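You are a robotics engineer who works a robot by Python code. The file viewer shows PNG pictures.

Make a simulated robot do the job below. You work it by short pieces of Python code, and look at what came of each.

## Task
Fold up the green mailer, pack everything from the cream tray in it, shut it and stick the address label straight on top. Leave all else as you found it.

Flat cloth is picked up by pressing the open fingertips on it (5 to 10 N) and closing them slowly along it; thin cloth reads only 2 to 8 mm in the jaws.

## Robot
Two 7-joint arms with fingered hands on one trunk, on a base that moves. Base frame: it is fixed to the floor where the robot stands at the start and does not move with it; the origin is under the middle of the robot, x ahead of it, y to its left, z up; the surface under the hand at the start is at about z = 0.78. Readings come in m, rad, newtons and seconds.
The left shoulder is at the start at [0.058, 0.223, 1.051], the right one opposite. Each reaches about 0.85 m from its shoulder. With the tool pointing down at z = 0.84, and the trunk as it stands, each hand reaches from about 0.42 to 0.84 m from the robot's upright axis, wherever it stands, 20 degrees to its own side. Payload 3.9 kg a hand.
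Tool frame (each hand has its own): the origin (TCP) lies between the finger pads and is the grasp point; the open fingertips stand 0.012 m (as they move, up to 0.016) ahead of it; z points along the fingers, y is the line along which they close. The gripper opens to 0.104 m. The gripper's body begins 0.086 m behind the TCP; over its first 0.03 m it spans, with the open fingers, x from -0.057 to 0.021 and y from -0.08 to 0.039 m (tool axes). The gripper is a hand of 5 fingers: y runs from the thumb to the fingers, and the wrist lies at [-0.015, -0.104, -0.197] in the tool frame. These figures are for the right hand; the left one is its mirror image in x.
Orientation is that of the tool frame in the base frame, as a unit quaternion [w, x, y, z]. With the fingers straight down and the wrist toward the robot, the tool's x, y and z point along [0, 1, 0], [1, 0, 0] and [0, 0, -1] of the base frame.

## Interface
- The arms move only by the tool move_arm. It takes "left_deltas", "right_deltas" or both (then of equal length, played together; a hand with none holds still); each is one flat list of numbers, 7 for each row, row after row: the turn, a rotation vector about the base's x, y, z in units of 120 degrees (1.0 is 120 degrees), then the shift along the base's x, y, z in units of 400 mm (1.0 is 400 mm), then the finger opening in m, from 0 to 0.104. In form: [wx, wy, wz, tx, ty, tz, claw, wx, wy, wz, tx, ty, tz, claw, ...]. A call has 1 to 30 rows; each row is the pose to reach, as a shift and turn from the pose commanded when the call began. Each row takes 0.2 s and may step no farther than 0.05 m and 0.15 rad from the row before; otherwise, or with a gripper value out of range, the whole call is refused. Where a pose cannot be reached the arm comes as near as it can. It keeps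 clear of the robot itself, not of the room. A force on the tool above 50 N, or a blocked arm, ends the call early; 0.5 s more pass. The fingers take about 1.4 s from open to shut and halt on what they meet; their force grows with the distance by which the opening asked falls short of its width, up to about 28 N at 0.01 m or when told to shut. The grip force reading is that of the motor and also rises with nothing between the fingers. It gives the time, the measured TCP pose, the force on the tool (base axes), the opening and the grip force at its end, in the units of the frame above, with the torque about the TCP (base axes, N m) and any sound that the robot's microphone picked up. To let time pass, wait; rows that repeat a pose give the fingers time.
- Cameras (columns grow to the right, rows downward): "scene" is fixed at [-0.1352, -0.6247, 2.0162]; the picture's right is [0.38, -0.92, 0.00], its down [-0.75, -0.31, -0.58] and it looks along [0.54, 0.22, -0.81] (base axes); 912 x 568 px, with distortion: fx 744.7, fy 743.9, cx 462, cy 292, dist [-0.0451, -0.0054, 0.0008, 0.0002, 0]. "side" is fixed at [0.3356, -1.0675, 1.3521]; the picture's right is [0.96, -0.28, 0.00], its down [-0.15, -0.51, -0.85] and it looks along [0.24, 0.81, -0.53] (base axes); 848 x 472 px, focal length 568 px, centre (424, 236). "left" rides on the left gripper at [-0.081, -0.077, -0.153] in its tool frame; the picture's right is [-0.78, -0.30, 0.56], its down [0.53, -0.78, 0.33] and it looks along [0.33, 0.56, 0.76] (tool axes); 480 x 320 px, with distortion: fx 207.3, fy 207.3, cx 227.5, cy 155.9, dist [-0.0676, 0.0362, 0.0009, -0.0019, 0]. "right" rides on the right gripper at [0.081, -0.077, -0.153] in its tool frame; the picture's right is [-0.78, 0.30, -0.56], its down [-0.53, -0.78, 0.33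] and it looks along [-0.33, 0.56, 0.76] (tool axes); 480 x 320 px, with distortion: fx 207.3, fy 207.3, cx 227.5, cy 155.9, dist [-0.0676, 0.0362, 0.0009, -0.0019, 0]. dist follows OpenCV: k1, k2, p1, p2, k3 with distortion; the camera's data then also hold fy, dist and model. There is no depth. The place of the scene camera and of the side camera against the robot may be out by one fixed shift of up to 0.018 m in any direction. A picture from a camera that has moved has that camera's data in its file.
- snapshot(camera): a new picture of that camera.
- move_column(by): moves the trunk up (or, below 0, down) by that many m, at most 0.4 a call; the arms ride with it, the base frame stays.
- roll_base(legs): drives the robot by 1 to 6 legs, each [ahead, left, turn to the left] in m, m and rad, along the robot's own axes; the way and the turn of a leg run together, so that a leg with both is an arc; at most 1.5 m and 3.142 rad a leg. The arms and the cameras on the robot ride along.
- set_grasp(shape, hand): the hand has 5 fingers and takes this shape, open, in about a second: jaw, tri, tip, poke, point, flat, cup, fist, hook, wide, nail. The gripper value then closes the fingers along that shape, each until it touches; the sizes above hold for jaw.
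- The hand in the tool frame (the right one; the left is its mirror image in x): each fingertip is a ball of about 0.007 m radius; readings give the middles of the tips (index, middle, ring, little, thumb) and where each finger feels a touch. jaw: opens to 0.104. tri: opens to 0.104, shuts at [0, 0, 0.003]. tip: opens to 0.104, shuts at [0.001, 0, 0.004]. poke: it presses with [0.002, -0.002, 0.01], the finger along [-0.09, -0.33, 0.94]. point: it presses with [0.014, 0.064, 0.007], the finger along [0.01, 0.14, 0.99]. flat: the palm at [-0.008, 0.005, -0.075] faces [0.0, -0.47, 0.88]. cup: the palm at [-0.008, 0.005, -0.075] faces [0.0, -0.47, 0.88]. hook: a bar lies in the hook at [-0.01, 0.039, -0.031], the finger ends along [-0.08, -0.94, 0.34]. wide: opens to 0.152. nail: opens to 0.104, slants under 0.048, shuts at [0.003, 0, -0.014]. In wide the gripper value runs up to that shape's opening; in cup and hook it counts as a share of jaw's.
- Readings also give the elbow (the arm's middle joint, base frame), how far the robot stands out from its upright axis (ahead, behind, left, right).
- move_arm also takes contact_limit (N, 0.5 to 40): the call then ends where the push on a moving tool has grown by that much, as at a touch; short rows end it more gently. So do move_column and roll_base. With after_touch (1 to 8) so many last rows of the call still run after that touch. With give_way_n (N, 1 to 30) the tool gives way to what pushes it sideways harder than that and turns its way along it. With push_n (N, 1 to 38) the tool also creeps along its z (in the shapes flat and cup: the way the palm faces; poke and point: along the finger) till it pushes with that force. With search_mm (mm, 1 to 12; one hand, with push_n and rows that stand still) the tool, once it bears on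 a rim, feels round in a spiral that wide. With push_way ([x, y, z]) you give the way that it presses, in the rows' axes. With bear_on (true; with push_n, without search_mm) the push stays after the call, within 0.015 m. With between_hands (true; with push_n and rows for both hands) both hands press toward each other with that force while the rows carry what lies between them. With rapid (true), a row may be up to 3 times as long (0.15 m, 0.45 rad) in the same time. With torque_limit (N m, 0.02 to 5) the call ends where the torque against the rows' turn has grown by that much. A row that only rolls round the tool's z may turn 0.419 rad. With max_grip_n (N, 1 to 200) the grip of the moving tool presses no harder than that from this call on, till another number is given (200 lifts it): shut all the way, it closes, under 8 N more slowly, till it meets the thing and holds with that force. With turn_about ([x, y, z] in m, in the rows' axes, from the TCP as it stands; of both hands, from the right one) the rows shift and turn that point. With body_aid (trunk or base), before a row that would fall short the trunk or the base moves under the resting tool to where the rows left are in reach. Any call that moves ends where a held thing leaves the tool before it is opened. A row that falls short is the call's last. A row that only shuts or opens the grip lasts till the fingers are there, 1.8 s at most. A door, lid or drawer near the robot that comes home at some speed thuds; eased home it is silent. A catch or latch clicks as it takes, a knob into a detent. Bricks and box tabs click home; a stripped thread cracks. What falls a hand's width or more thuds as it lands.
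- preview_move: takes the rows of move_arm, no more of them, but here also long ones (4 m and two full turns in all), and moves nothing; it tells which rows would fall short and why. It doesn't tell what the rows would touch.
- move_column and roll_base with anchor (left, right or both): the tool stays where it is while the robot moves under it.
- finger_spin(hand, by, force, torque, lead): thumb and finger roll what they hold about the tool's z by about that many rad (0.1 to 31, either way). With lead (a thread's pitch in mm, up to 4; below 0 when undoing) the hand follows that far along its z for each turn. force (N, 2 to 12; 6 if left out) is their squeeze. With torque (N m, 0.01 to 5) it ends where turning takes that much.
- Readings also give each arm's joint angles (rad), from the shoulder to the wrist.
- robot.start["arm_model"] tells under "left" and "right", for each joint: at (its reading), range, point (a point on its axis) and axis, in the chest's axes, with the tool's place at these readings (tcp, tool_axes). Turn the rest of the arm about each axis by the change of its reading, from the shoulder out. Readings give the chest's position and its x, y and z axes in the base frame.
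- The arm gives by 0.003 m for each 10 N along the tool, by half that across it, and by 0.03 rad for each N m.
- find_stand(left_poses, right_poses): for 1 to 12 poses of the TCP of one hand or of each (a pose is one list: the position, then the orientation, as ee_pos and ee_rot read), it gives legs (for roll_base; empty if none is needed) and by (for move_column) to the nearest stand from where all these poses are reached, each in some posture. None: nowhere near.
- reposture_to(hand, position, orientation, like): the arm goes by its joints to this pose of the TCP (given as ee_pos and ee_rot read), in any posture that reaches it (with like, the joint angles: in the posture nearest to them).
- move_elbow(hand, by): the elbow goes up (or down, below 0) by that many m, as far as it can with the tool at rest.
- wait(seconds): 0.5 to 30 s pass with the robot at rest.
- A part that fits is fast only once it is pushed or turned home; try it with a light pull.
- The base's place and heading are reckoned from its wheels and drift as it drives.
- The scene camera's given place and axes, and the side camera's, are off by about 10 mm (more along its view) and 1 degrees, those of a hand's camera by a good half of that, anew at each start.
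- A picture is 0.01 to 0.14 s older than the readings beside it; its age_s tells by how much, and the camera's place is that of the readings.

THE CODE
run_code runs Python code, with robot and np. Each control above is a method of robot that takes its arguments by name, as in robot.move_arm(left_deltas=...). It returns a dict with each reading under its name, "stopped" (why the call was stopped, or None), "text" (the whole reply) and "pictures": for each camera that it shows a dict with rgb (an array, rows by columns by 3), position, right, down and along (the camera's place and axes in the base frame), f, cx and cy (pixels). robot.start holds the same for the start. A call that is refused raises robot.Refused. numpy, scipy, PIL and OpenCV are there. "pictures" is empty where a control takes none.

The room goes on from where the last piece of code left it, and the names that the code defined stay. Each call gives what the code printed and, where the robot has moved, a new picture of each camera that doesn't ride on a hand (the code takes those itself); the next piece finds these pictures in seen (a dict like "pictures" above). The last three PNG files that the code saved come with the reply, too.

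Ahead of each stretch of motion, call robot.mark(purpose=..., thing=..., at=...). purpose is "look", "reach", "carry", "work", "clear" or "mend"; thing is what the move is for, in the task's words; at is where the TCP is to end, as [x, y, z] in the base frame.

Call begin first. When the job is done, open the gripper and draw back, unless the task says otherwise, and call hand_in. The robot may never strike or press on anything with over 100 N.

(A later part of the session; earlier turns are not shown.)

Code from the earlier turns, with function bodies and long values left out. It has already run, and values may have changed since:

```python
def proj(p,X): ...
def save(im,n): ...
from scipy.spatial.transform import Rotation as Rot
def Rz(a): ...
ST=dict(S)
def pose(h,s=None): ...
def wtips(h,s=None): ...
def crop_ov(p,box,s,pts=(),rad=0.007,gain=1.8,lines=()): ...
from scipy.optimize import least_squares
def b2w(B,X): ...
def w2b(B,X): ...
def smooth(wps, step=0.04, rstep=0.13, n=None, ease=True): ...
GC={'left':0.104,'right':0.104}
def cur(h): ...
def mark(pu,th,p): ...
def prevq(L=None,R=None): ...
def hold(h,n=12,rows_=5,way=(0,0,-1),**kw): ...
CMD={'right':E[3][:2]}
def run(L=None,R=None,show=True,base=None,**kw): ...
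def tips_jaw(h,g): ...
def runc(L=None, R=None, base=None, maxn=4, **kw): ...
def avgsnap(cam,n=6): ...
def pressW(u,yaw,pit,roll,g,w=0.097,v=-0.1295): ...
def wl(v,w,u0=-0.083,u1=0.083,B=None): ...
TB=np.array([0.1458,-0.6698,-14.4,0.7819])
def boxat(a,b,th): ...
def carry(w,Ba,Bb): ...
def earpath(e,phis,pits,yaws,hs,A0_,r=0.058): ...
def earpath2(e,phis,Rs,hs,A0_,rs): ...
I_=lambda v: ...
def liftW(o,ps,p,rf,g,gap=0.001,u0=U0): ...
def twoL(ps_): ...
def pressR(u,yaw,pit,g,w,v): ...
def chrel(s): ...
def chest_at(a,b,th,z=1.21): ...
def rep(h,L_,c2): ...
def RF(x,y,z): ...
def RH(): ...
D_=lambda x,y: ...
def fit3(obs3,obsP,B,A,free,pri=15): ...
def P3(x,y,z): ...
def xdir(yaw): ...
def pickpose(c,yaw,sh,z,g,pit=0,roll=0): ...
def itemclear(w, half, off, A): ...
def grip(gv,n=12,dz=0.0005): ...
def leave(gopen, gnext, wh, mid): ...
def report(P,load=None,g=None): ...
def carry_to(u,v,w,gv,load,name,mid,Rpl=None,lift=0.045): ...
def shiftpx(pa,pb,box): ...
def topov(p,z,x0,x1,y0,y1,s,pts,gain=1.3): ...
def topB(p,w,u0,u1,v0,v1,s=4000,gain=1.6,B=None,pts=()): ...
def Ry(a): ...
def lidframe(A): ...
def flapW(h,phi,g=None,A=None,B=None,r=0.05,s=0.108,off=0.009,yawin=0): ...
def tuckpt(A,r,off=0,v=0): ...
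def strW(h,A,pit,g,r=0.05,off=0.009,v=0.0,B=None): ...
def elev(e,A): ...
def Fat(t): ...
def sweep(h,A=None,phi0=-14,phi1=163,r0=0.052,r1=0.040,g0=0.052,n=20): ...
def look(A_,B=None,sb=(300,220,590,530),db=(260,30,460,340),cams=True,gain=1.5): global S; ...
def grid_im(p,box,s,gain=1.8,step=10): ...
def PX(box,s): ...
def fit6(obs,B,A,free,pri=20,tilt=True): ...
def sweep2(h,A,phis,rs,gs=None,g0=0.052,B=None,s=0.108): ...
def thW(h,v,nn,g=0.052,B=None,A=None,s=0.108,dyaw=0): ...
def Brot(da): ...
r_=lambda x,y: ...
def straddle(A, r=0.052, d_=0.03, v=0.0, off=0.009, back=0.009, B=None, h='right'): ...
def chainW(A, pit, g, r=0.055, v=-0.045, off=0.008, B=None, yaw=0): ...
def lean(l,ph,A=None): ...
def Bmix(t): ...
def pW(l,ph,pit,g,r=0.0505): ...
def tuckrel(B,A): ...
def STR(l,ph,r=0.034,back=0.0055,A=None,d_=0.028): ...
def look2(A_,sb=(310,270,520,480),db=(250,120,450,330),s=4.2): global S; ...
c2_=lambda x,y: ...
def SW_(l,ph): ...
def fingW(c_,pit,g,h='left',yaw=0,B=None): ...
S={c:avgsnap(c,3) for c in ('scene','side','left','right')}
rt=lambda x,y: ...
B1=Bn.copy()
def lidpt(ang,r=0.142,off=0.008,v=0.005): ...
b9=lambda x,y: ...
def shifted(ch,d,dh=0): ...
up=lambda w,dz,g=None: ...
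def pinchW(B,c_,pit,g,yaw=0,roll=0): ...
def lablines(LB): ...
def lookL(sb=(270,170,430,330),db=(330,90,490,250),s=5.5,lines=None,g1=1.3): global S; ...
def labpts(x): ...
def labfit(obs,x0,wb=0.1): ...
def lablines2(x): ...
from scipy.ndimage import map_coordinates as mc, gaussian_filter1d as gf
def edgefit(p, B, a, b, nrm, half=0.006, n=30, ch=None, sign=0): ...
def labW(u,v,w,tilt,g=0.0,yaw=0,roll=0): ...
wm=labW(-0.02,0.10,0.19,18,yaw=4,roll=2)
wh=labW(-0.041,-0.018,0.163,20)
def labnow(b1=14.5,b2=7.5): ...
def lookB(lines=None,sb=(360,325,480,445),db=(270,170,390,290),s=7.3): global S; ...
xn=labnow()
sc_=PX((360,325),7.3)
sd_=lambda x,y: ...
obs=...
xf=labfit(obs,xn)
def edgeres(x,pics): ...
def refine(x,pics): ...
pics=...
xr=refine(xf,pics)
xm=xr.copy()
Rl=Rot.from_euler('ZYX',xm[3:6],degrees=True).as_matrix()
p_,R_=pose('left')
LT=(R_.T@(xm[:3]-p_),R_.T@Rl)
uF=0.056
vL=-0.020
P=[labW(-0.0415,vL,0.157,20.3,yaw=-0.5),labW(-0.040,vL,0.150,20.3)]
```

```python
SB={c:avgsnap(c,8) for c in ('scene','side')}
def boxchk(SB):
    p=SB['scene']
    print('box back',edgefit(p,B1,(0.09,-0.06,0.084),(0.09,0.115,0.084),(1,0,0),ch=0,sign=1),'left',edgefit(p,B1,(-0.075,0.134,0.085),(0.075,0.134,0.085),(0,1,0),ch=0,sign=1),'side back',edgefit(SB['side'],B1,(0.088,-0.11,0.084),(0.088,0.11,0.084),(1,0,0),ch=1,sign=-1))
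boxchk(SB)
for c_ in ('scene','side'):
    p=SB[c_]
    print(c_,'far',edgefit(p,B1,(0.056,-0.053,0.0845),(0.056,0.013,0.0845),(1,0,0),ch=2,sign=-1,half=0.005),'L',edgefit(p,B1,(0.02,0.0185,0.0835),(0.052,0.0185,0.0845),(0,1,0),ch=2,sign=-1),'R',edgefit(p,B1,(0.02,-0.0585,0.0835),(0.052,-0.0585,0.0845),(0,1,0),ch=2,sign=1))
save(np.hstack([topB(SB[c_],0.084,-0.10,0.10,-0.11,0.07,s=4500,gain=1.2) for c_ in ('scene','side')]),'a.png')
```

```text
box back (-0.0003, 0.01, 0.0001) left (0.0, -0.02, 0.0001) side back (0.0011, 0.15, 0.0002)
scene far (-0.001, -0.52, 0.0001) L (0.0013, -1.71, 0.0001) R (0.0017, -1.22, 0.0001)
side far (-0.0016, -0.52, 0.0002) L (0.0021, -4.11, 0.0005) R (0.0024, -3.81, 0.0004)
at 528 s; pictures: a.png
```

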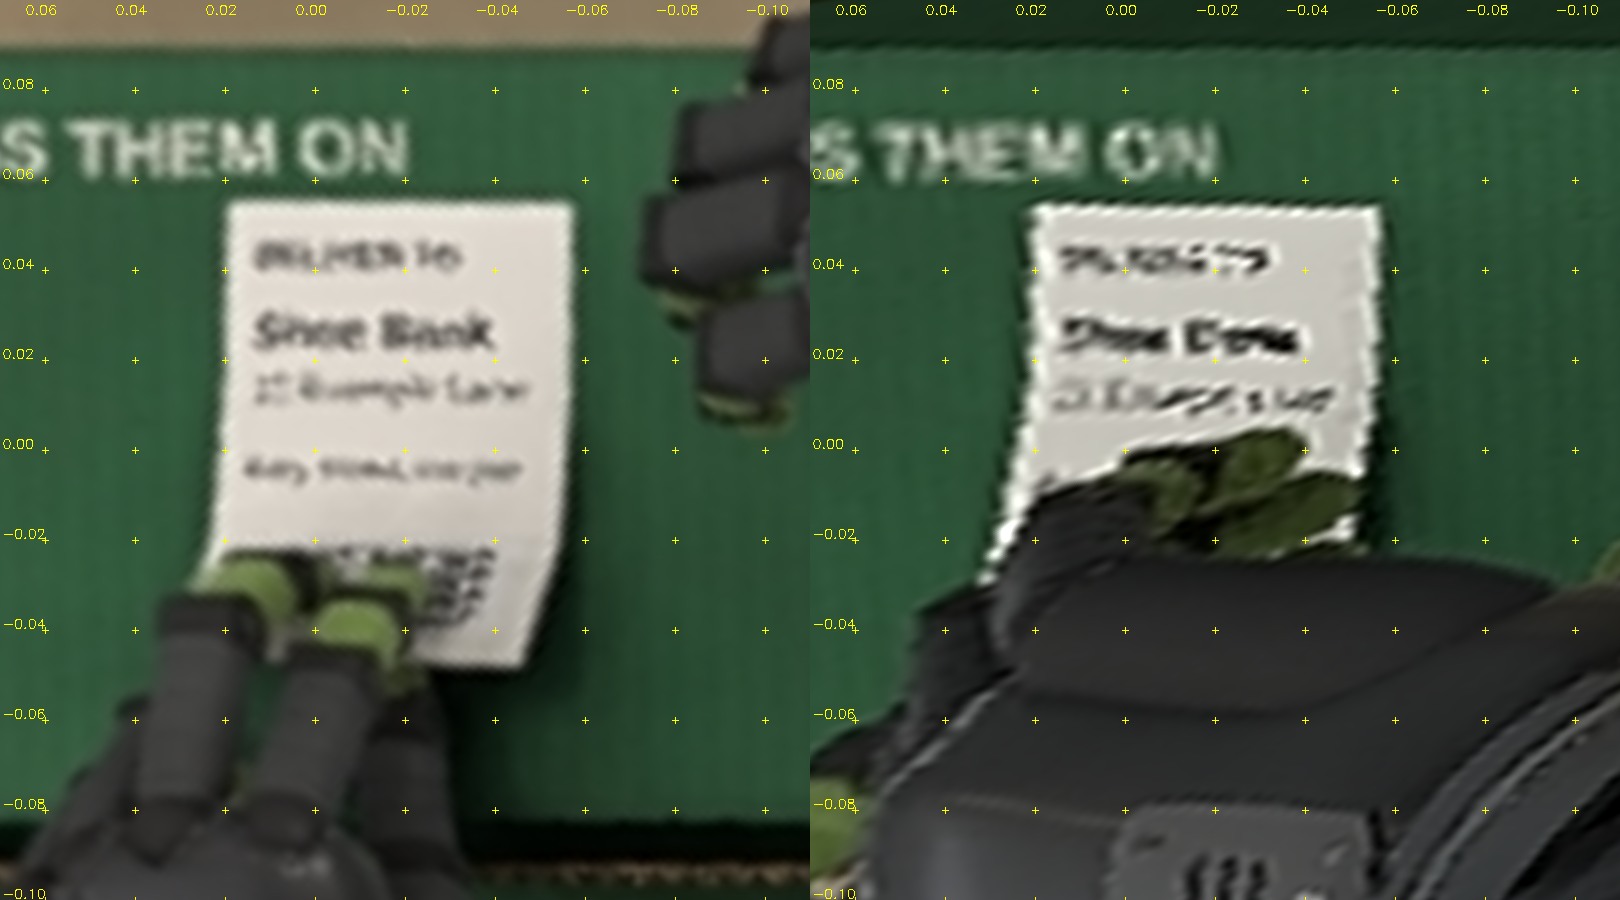

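```python
wr1=fingW((0.036,-0.05,0.128),10,0.016,'right',88); wr2=fingW((0.038,-0.008,0.103),-3,0.01,'right',88); wr3=fingW((0.038,-0.008,0.084),-3,0.01,'right',88)
P=smooth([cur('right'),wr1,wr2],step=0.025,rstep=0.11); P2=[(wr2[0]+(wr3[0]-wr2[0])*k,wr2[1],0.01) for k in np.linspace(0.2,1,5)]
print(len(P),prevq(R=P+P2))
for w in P: print(np.round(w2b(B1,w[0]+tips_jaw('right',w[2])[[0,4]]@w[1].T),3).tolist())
mark('reach','address label',wr2[0])
r=run(R=P)
if not r['stopped']:
    print(np.round(w2b(B1,wtips('right')),4).tolist())
    mark('work','address label',wr3[0]+[0,0,0.006])
    r=run(R=P2,base='cmd',contact_limit=7)
print(np.round(w2b(B1,wtips('right')),4).tolist())
lookB()
```

```text
7 every row is in reach
[[0.002, -0.114, 0.141], [0.007, -0.15, 0.119]]
[[0.011, -0.098, 0.138], [0.016, -0.134, 0.121]]
[[0.019, -0.079, 0.134], [0.024, -0.114, 0.123]]
[[0.025, -0.06, 0.13], [0.03, -0.092, 0.124]]
[[0.029, -0.041, 0.125], [0.034, -0.071, 0.122]]
[[0.03, -0.023, 0.114], [0.035, -0.05, 0.114]]
[[0.03, -0.008, 0.103], [0.035, -0.033, 0.105]]
t 529.9 stopped: None
  left [0.3689, -0.2994, 0.8846] F [-0.6, 0.0, 0.5] M [-0.02, -0.01, 0.0] g 0.0 9.9 el [0.2795, 0.0764, 0.9135]
  right [0.4404, -0.3301, 0.8903] F [0.0, 0.1, 0.2] M [0.0, 0.0, 0.02] g 0.0103 0.0 el [0.141, -0.5648, 1.0959]
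  | left_touch: [[-0.008, -0.0005, 0.0035], [0.0094, 0.0008, 0.0033], -, -, [-0.0015, -0.0018, 0.0035]]
  | right joints allow a turn about the tool's z of: [3.665, -1.396]
[[0.0305, -0.0098, 0.1051], [0.047, -0.0067, 0.1048], [0.0632, -0.0057, 0.1076], [0.079, -0.0036, 0.12], [0.0347, -0.0203, 0.1091]]
t 531.7 stopped: stopped in row 5 (right hand): the force on the tool changed by as much as was asked; the commanded pose now lies on the row's line, as far along as the tool got
  left [0.3688, -0.2993, 0.8846] F [-0.2, 0.3, 0.2] M [0.03, -0.01, -0.03] g 0.0 10.4 el [0.2795, 0.0764, 0.9135]
  right [0.4396, -0.33, 0.8772] F [-0.2, 0.6, 2.2] M [0.05, 0.0, -0.03] g 0.0102 0.1 el [0.1401, -0.5683, 1.0887]
  | left_touch: [[-0.008, -0.0017, 0.0024], [0.0093, 0.0007, 0.0034], -, -, [-0.0008, -0.0007, 0.0034]]
  | right_touch: [[0.0095, 0.0125, 0.012], [-0.0088, 0.0098, 0.0121], -, -, -]
  | right joints allow a turn about the tool's z of: [3.665, -1.571]
  | stopped in row 5 (right hand): the force on the tool changed by as much as was asked; the commanded pose now lies on the row's line, as far along as the tool got
[[0.0297, -0.0055, 0.091], [0.047, -0.0061, 0.0912], [0.0624, -0.006, 0.0947], [0.0782, -0.0042, 0.1071], [0.0346, -0.0312, 0.0923]]
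at 532 s; pictures: scene, side, c.png, a.png
```

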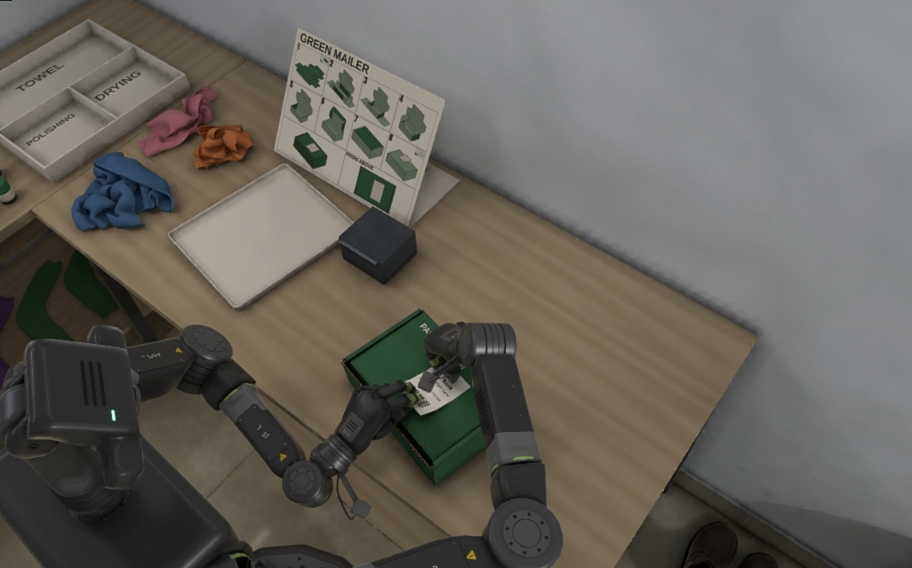

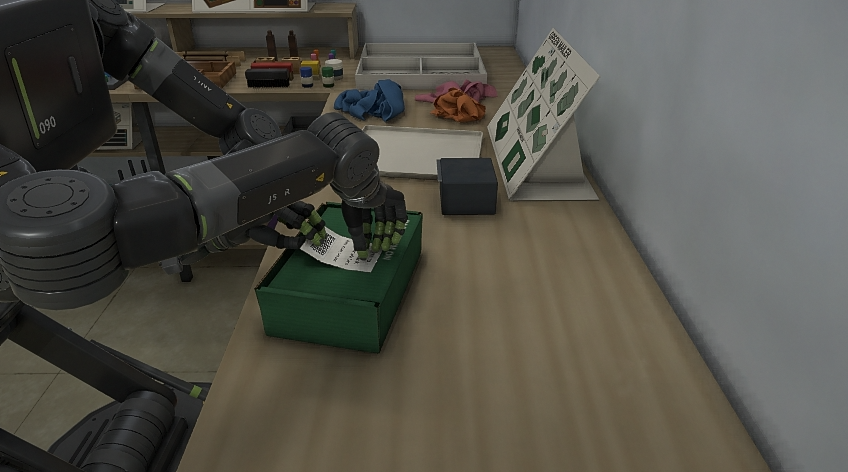

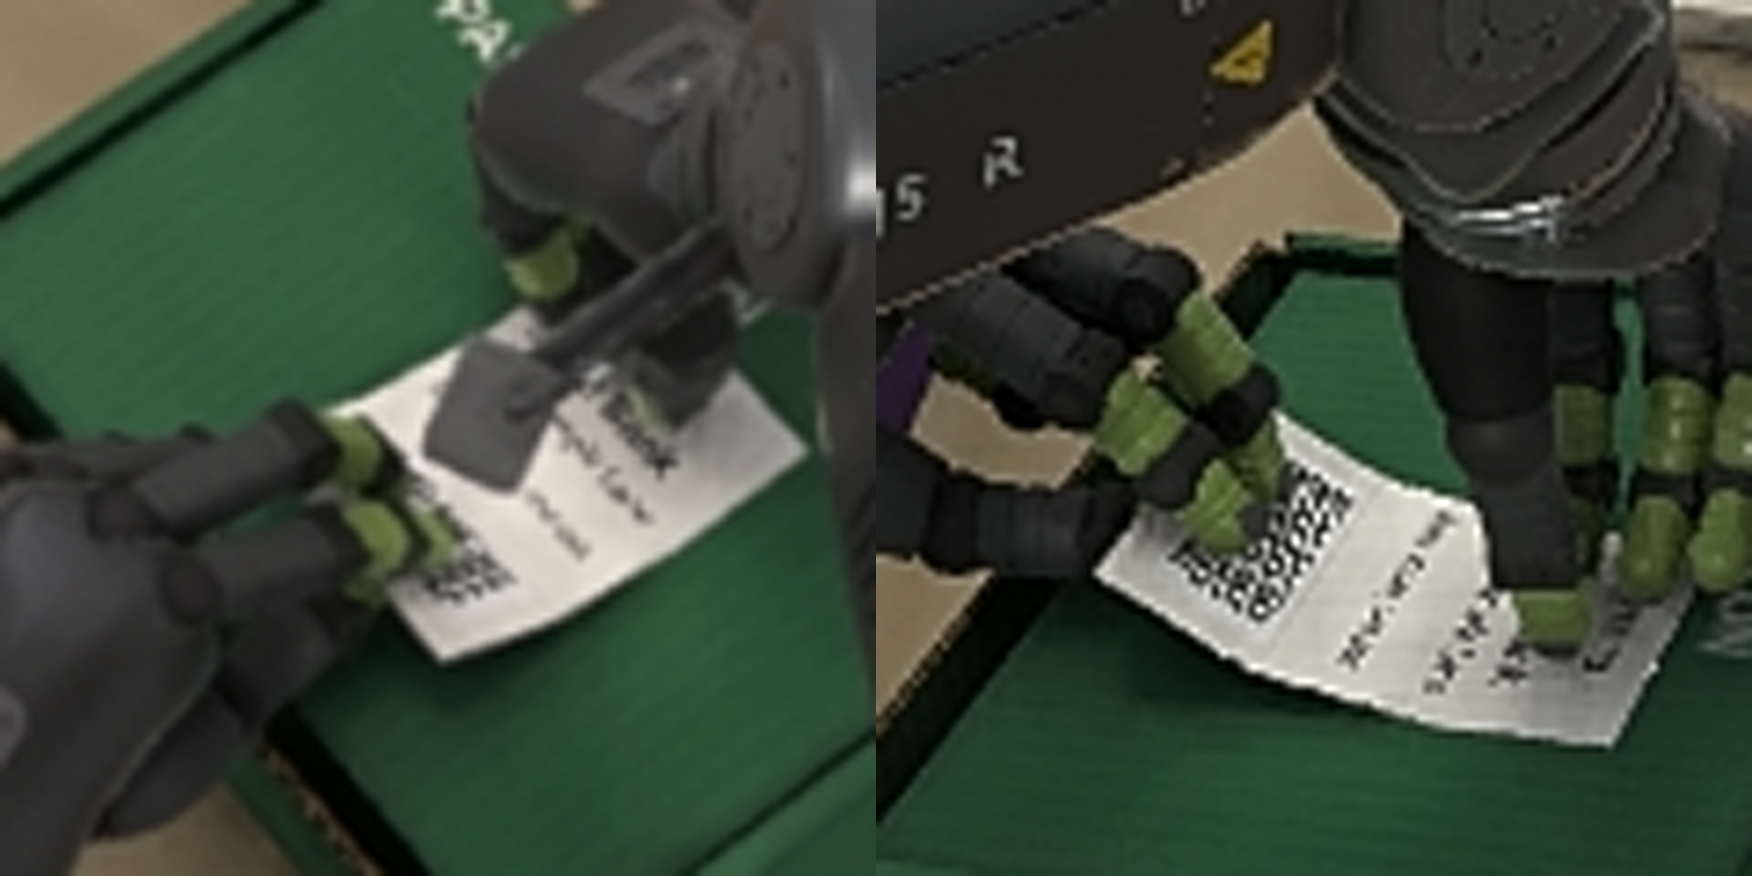

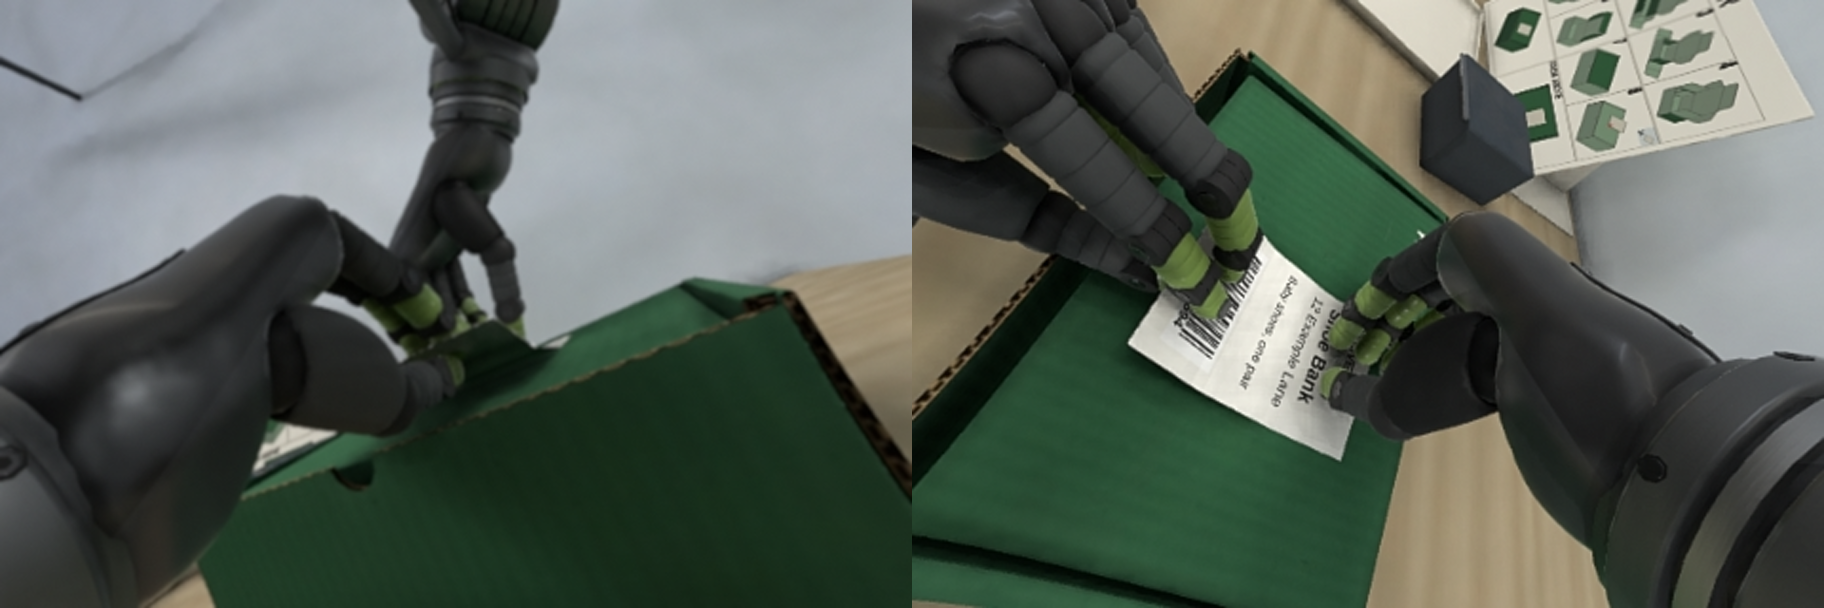

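```python
mark('work','address label',pose('right')[0])
GC['right']=0.01
r=hold('right',n=8,rows_=4)
p_,R_,g_=cur('left'); Rb=Rz(B1[2])
P=[(p_+Rb@[0.001,0,0.004],R_,0.008),(p_+Rb@[0.0,0,0.008],R_,0.016),(p_+Rb@[-0.010,0,0.011],R_,0.02),(p_+Rb@[-0.026,0,0.014],R_,0.022),(p_+Rb@[-0.048,0,0.020],R_,0.024)]
print(prevq(L=P))
mark('clear','address label',P[-1][0])
r=run(L=P)
print(np.round(w2b(B1,wtips('left')),4).tolist())
lookB()
```

```text
t 533.0 stopped: None
  left [0.3688, -0.2993, 0.8846] F [0.3, 0.0, -0.2] M [0.01, 0.02, 0.01] g 0.0 9.9 el [0.2795, 0.0764, 0.9135]
  right [0.4393, -0.3306, 0.8773] F [-0.3, -0.1, 8.4] M [0.11, 0.0, 0.03] g 0.0111 0.1 el [0.1424, -0.5656, 1.0882]
  | left_touch: [[-0.008, -0.0017, 0.0034], [0.0093, 0.0007, 0.0027], -, -, [-0.001, -0.0009, 0.003]]
  | right_touch: [[0.0077, 0.012, 0.0109], [-0.0097, 0.0086, 0.0115], -, -, -]
  | right joints allow a turn about the tool's z of: [3.665, -1.396]
every row is in reach
t 535.3 stopped: None
  left [0.3265, -0.2762, 0.9056] F [0.2, -0.5, 0.5] M [0.01, 0.01, -0.03] g 0.0256 0.0 el [0.2626, 0.0897, 0.8996]
  right [0.4401, -0.3291, 0.8769] F [-0.1, 2.0, 7.5] M [0.15, 0.01, 0.01] g 0.011 0.1 el [0.1424, -0.5656, 1.0882]
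  | left_touch: [-, -, -, -, [-0.0006, -0.0133, 0.0028]]
  | right_touch: [[0.0078, 0.0147, 0.0117], -, -, -, -]
  | left joints allow a turn about the tool's z of: [2.967, -1.222]
[[-0.078, -0.0305, 0.1407], [-0.0798, -0.0135, 0.1383], [-0.1458, -0.003, 0.1366], [-0.1536, 0.007, 0.1377], [-0.0954, -0.0262, 0.1036]]
at 536 s; pictures: scene, side, c.png, a.png
```

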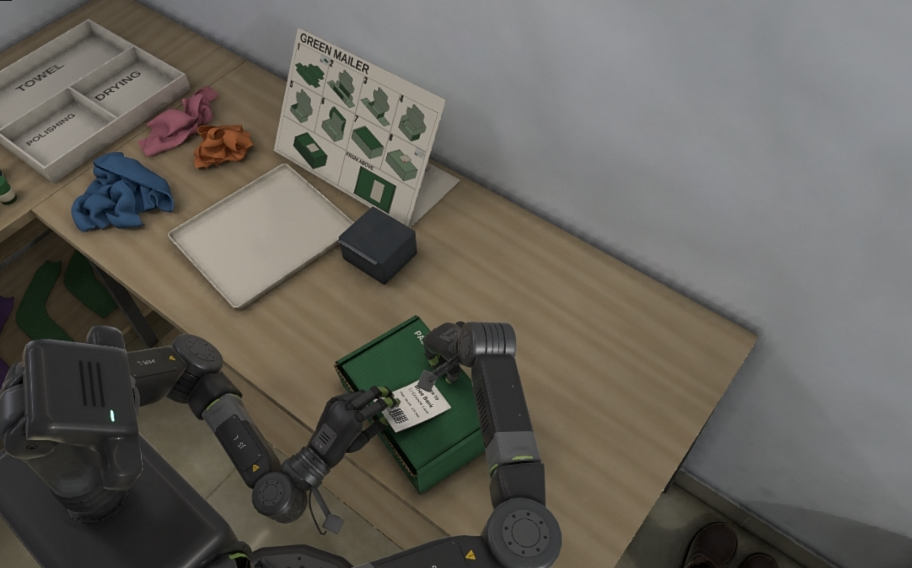

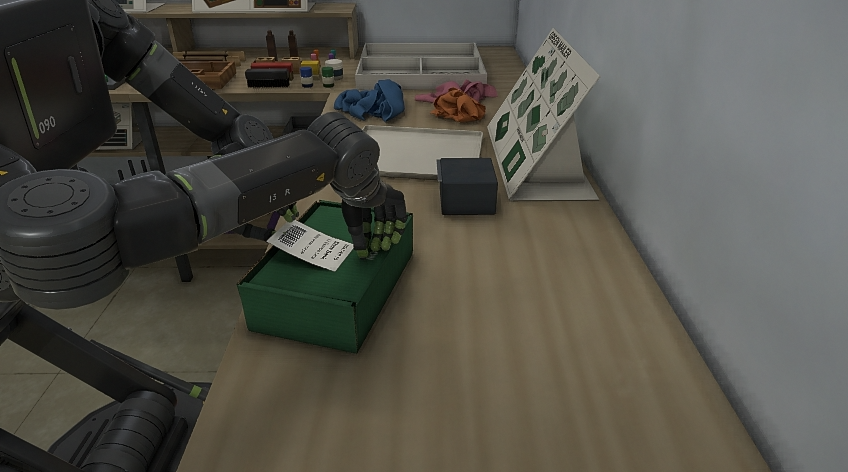

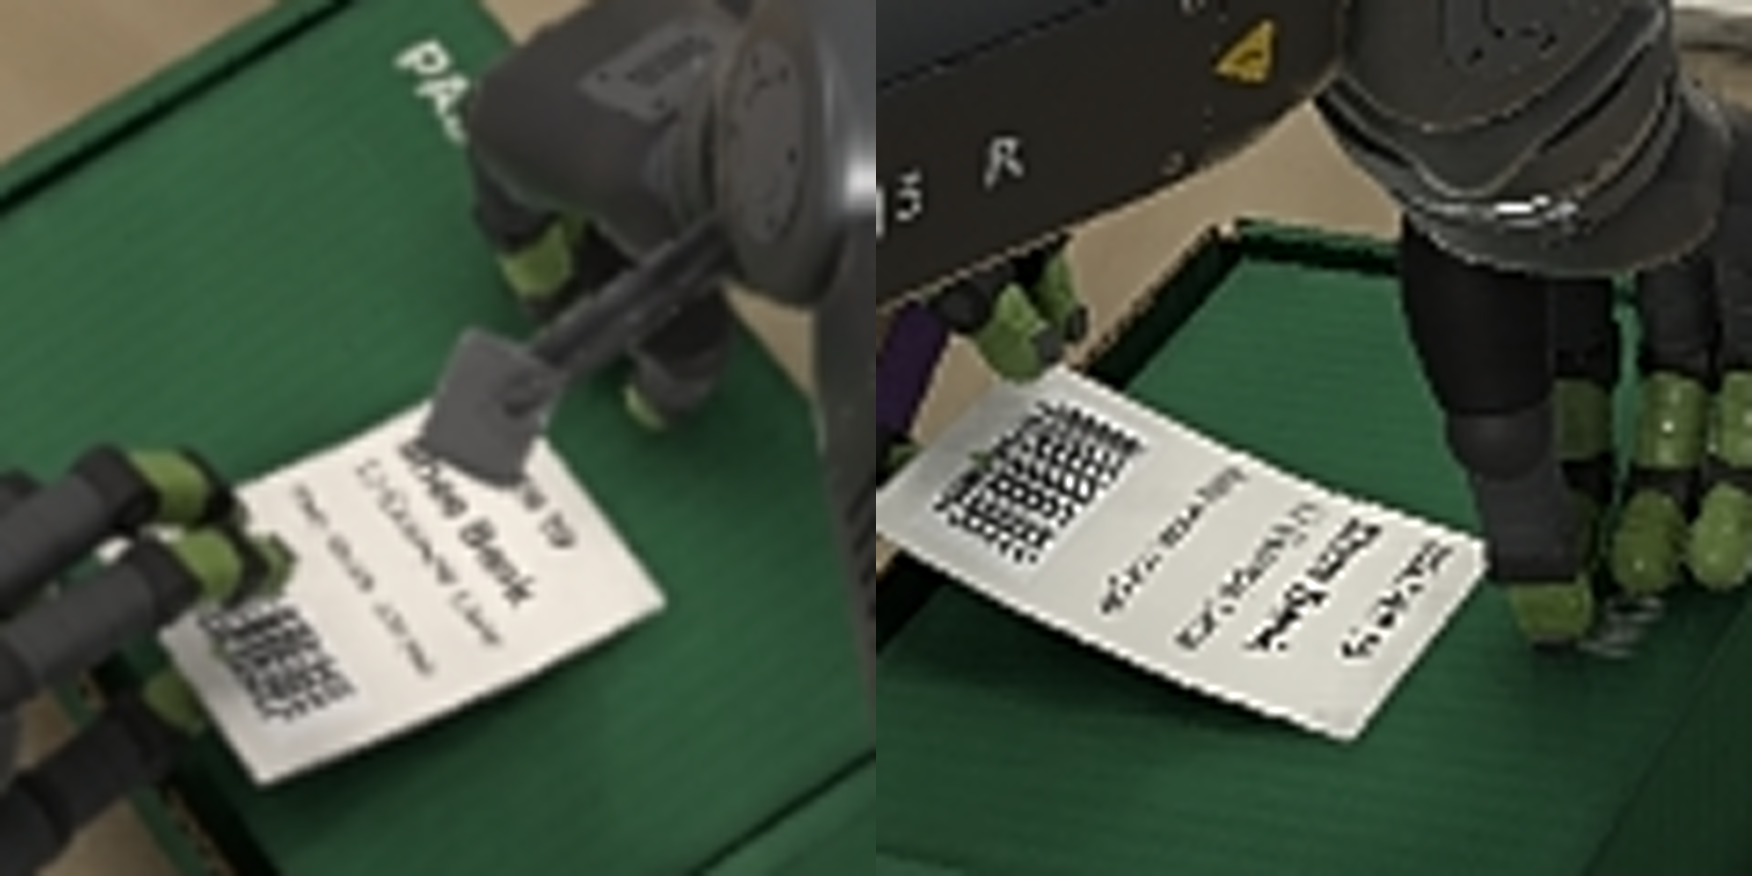

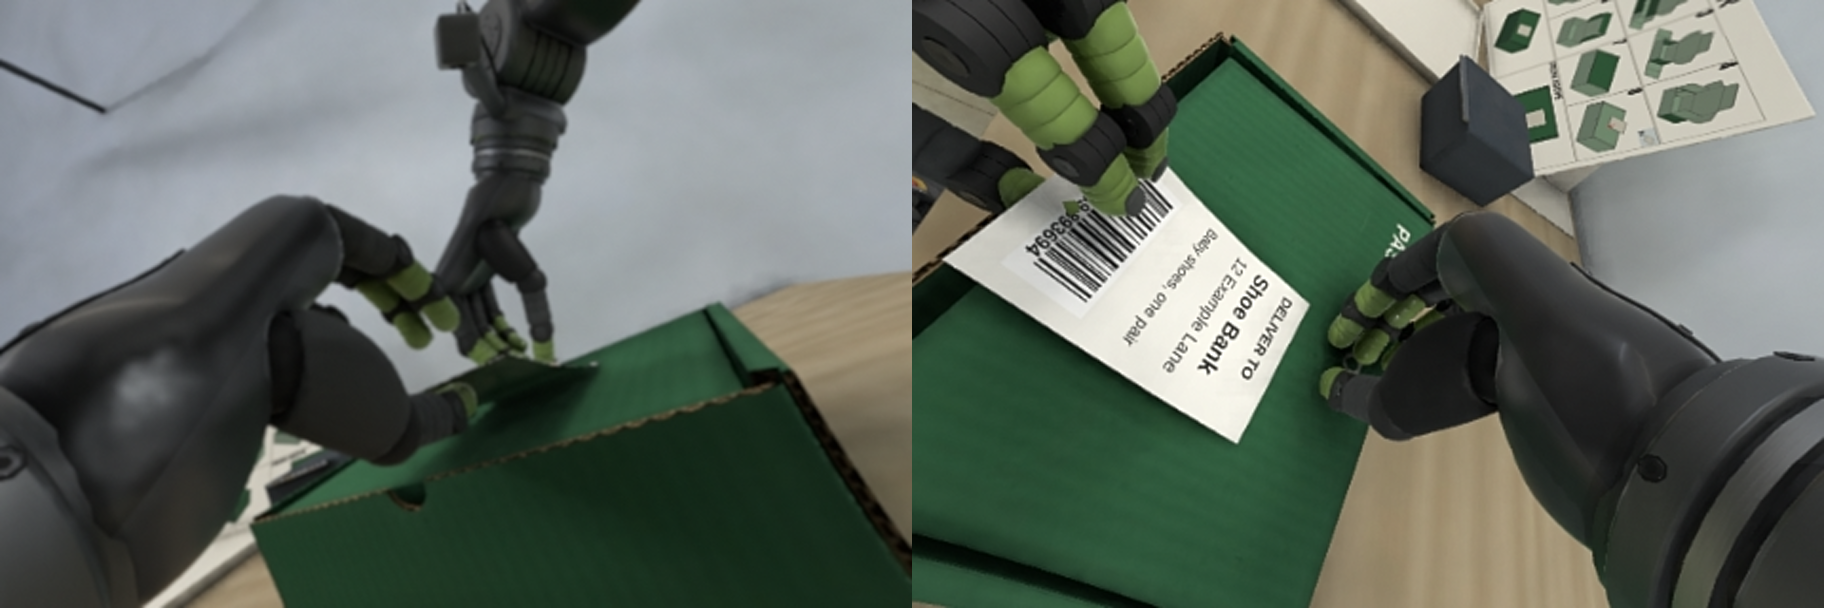

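```python
S={c_:avgsnap(c_,6) for c_ in ('scene','side','left','right')}
save(np.hstack([crop_ov(S['scene'],(325,305,500,500),4.8,gain=1.6),crop_ov(S['side'],(230,180,425,375),4.8,gain=1.6)]),'c.png')
save(np.hstack([crop_ov(S['right'],(0,50,240,260),4,gain=1.2),crop_ov(S['left'],(180,130,340,270),6,gain=2.0)]),'a.png')
print(ST['left_fingertips'])
```

```text
[[-0.0095, 0.0192, 0.0038], [0.0078, 0.0187, 0.004], [0.0251, -0.0069, -0.0553], [0.0357, -0.0075, -0.0623], [0.0007, -0.0207, 0.0029]]
at 536 s; pictures: c.png, a.png
```

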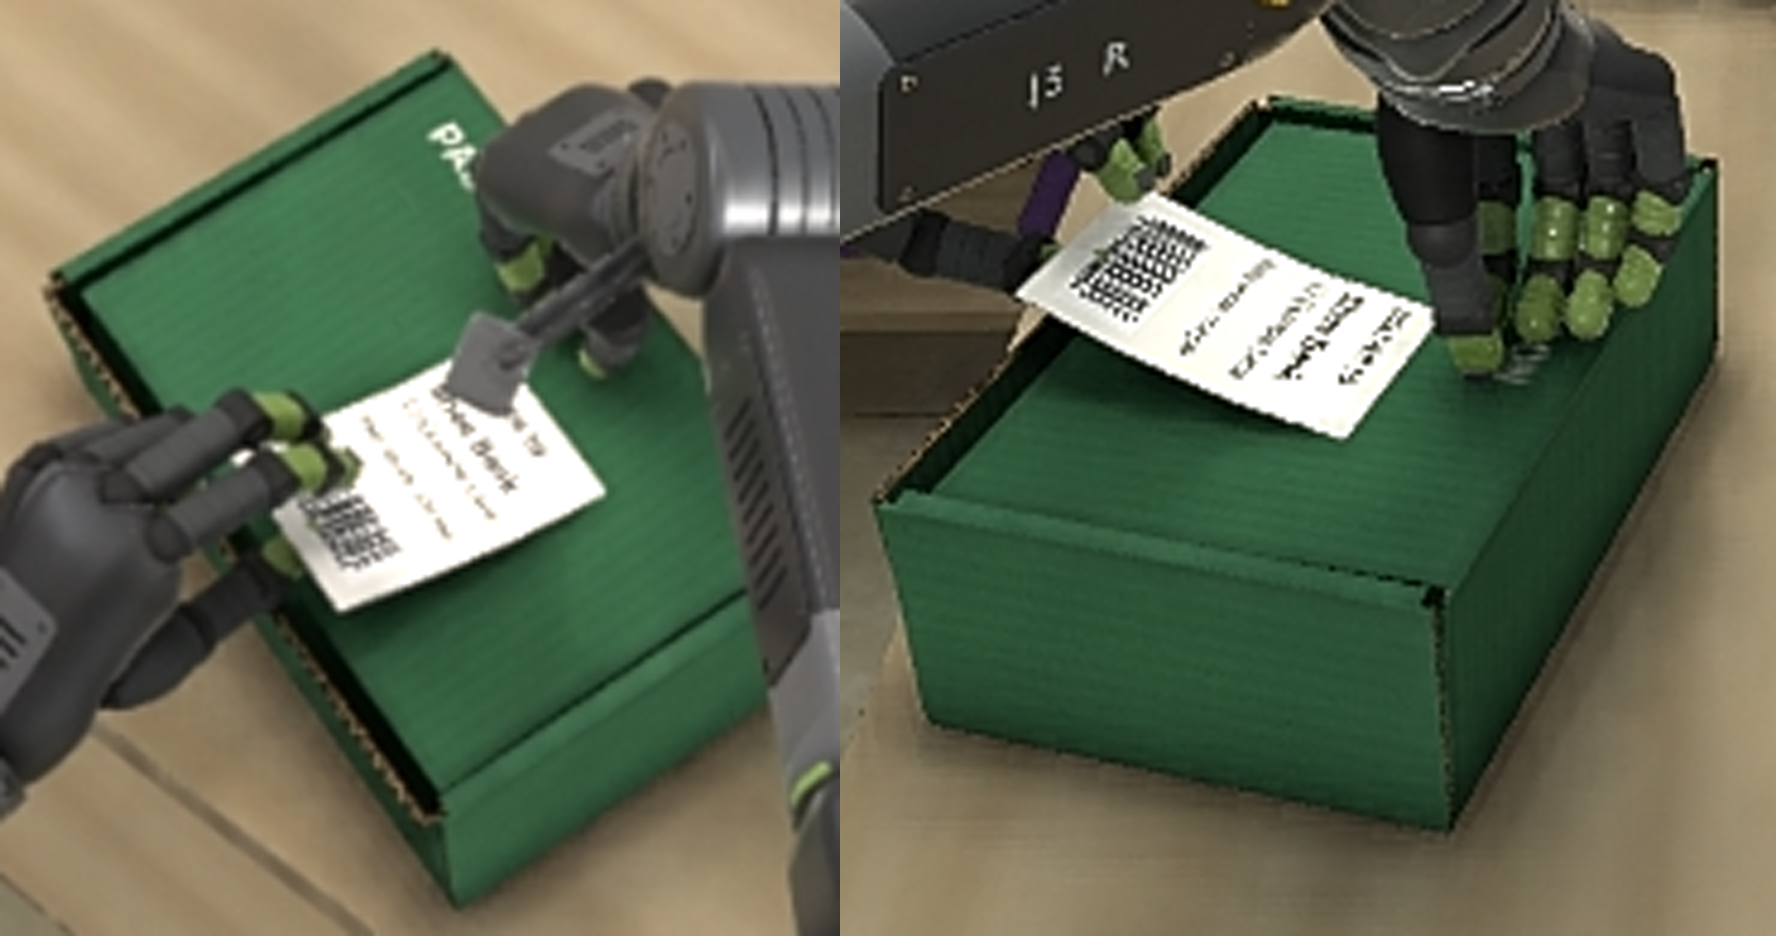

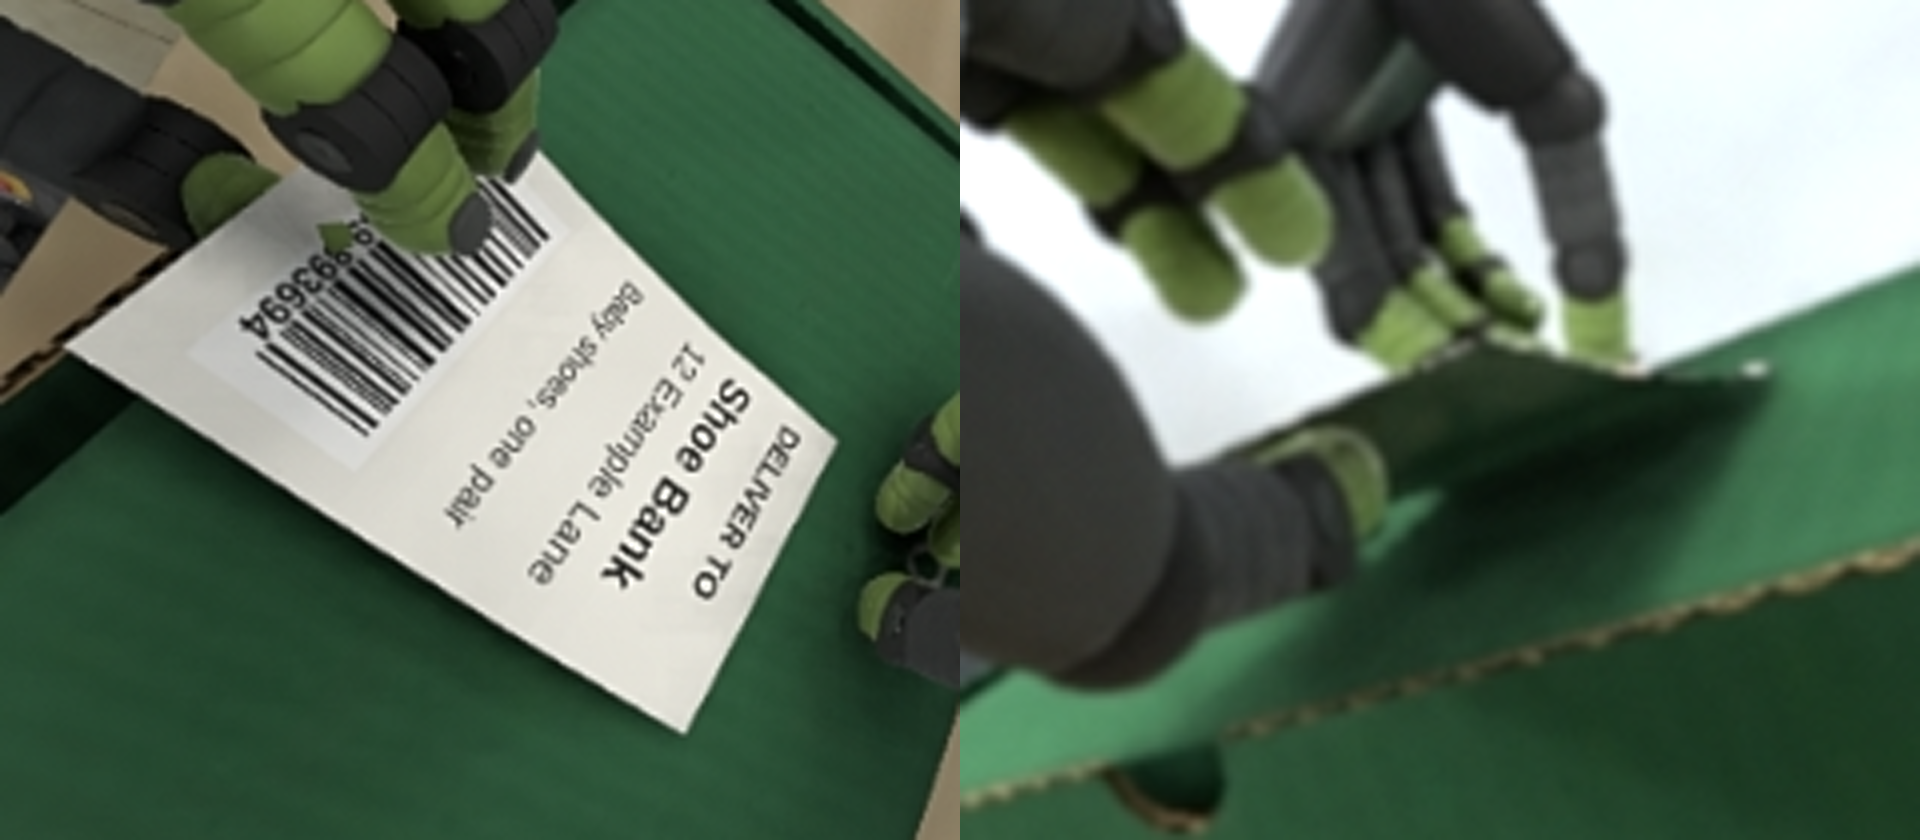

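```python
Bold=B1.copy()
sc_=PX((325,305),4.8); sd_=lambda x,y:PX((230,180),4.8)(x-840,y); r4=PX((0,50),4)
obs=[(S['scene'],(.0875,.217),sc_(436,48)),(S['scene'],(-.0875,.217),sc_(50,272)),(S['scene'],(-.0875,-.133),sc_(458,908)),(S['scene'],(-.0875,-.217),sc_(442,815)),
(S['side'],(-.0875,-.217),sd_(878,505)),(S['side'],(-.0875,-.133),sd_(928,722)),(S['side'],(.0875,-.133),sd_(1450,830)),(S['side'],(.0875,-.217),sd_(1440,605)),(S['side'],(.0875,.217),sd_(1717,158))]
Bn,_=fit6(obs,B1,lean(91.5,92),[],tilt=False)
print('moved',np.round(w2b(Bold,[*Bn[:2],Bn[3]]),4),Bn[2]-Bold[2]); B1=Bn.copy()
p=S['scene']; print('left',edgefit(p,B1,(-0.075,0.134,0.085),(0.075,0.134,0.085),(0,1,0),ch=0,sign=1),'lid front',edgefit(p,B1,(-0.082,-0.11,0.079),(-0.082,-0.05,0.079),(1,0,0),ch=1,sign=1,half=0.004),'side back',edgefit(S['side'],B1,(0.088,-0.11,0.084),(0.088,0.03,0.084),(1,0,0),ch=1,sign=-1))
print('corners T',np.round(w2b(TB,b2w(B1,[[-.088,-.133,0],[-.088,.133,0]])),3))
obs=[(S['scene'],'R',3,sc_(607,493)),(S['scene'],'R',0,sc_(339,613)),(S['scene'],'L',0,sc_(229,457)),(S['side'],'R',3,sd_(1345,441)),(S['side'],'R',0,sd_(1015,296)),(S['side'],'L',0,sd_(1146,188)),
(S['right'],'R',3,r4(685,735)),(S['right'],'L',3,r4(839,440)),(S['right'],'R',0,r4(63,345))]
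x0=labnow(-5,-5); x0[4]=20
xf=labfit(obs,x0,wb=0.03); print(np.round(xf,4),'yaw rel',xf[3]-B1[2])
pics=[(S['scene'],[(('L',3),('R',3),.4,.95),(('R',0),('R',1),.1,.9),(('R',1),('R',2),.1,.9),(('R',2),('R',3),.1,.9),(('L',1),('L',2),.3,.9),(('R',0),('L',0),.05,.35)]),
      (S['side'],[(('L',3),('R',3),.25,.95),(('R',2),('R',3),.1,.9),(('R',1),('R',2),.1,.9),(('L',1),('L',2),.1,.9),(('L',2),('L',3),.1,.8),(('R',0),('R',1),.1,.9),(('L',0),('L',1),.4,.9)])]
xr=refine(xf,pics); print(np.round(xr,4),'yaw rel',xr[3]-B1[2])
P=labpts(xr); p_,R_=pose('left')
for s in 'LR': print(s,np.round(w2b(B1,P[s]),4).tolist()); print('   tool',np.round((P[s]-p_)@R_,4).tolist())
Rl=Rot.from_euler('ZYX',xr[3:6],degrees=True).as_matrix(); print('thumb in label frame',np.round((wtips('left')[4]-xr[:3])@Rl,4), 'before',np.round((np.array([0.0003,-0.006,0.0017])-LT[0])@LT[1],4))
for h in('left','right'): print(h,np.round(w2b(B1,wtips(h)),4).tolist())
```

```text
B [  0.3967  -0.2874 -31.7047   0.7819] T [0.148 0.433] -17.3 tilt [0. 0.] dz 0.0 {} res [0.9 1.3 0.6 0.4 1.9 1.2 0.8 1.3 1.4]
moved [-0.0228 -0.0007  0.    ] -3.464381648660538
left (0.0001, -0.19, 0.0001) lid front (0.0007, -0.44, 0.0001) side back (0.0008, 1.42, 0.002)
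corners T [[0.024 0.332 0.   ]
 [0.103 0.586 0.   ]]
res [1.6 1.2 0.8 0.4 0.7 2.3 0.6 0.2 2.4]
[  0.3172  -0.2679   0.8967 -34.1822  21.4106  -2.9527  -6.1128  -6.1132] yaw rel -2.4774230234720953
rms 0.14
[  0.3177  -0.2654   0.8975 -33.583   22.1401  -1.235   -6.0816  -6.7819] yaw rel -1.878305334400867
L [[-0.0778, 0.0157, 0.1148], [-0.0425, 0.0146, 0.1004], [-0.0058, 0.0135, 0.0899], [0.0318, 0.0124, 0.0837]]
   tool [[0.0452, -0.0056, -0.003], [0.0399, -0.0055, 0.0348], [0.034, -0.0014, 0.0723], [0.0275, 0.0071, 0.1089]]
R [[-0.0797, -0.0612, 0.1163], [-0.0444, -0.0624, 0.102], [-0.0077, -0.0635, 0.0914], [0.0299, -0.0646, 0.0852]]
   tool [[-0.0301, -0.0177, -0.0135], [-0.0354, -0.0176, 0.0243], [-0.0413, -0.0135, 0.0618], [-0.0478, -0.005, 0.0984]]
thumb in label frame [ 0.012  -0.0066 -0.0082] before [ 0.0152 -0.0072 -0.0066]
left [[-0.0533, -0.0331, 0.1407], [-0.0562, -0.0162, 0.1383], [-0.1227, -0.0098, 0.1366], [-0.131, -0.0002, 0.1377], [-0.0709, -0.0298, 0.1036]]
right [[0.0527, -0.0004, 0.0901], [0.069, -0.0007, 0.0915], [0.0853, 0.001, 0.0944], [0.101, 0.0037, 0.1068], [0.0591, -0.0259, 0.092]]
at 536 s; pictures: none, as the robot has not moved
```

```python
B1[2]-=0.25
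wr=fingW((0.040,-0.012,0.110),-3,0.01,'right',90)
p_,R_,g_=cur('right')
P=[(p_+[0,0,0.009],R_,0.01),((p_+[0,0,0.02]+wr[0])/2,R_,0.01),wr]
print(prevq(R=P))
mark('mend','address label',wr[0])
r=run(R=P)
p_,R_,g_=cur('left')
mark('mend','address label',p_)
r=run(L=[(p_,R_,0.0)],max_grip_n=6)
print(ST['left_fingertips'],ST['right_fingertips'])
def lookC(lines=None):
    global S
    S={c_:avgsnap(c_,5) for c_ in ('scene','side','left','right')}; L_=lines or []
    save(np.hstack([crop_ov(S['scene'],(360,335,480,455),7.3,gain=1.25,lines=L_),crop_ov(S['side'],(255,185,375,305),7.3,gain=1.25,lines=L_)]),'c.png')
    save(np.hstack([crop_ov(S['right'],(0,50,240,260),4,gain=1.2,lines=L_),crop_ov(S['left'],(180,130,340,270),6,gain=2.0,lines=L_)]),'a.png')
lookC()
```

```text
every row is in reach
t 536.7 stopped: None
  left [0.3269, -0.2762, 0.9056] F [0.4, 0.0, 0.7] M [-0.02, 0.0, -0.02] g 0.0272 0.1 el [0.2632, 0.0944, 0.8978]
  right [0.4153, -0.328, 0.8926] F [-0.3, -0.7, -0.8] M [0.02, 0.0, -0.02] g 0.0096 0.0 el [0.1258, -0.5789, 1.0926]
  | left_touch: [-, -, -, -, [-0.0007, -0.014, 0.0018]]
  | right joints allow a turn about the tool's z of: [3.316, -2.443]
t 539.0 stopped: None
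  left [0.3266, -0.2761, 0.9057] F [-0.7, 0.3, -0.4] M [0.0, -0.01, 0.01] g 0.0013 5.4 el [0.2632, 0.0944, 0.8978]
  right [0.4155, -0.3282, 0.8925] F [0.1, 0.6, -1.2] M [-0.01, 0.0, -0.01] g 0.0096 0.0 el [0.1258, -0.5789, 1.0926]
  | left_touch: [[-0.0101, -0.0023, 0.0029], [0.0084, -0.0072, 0.0026], -, -, [0.0016, -0.0061, 0.0021]]
  | left joints allow a turn about the tool's z of: [2.967, -1.222]
[[-0.0082, 0.0018, 0.0033], [0.0081, -0.0015, 0.0023], [0.0248, -0.0069, -0.0632], [0.036, -0.0081, -0.068], [0.0004, -0.0117, 0.0022]] [[0.0055, 0.0119, 0.0035], [-0.0103, 0.0116, 0.003], [-0.0268, 0.0129, 0.0001], [-0.0426, 0.0147, -0.0123], [0.0001, -0.0131, 0.0036]]
at 539 s; pictures: scene, side, c.png, a.png
```

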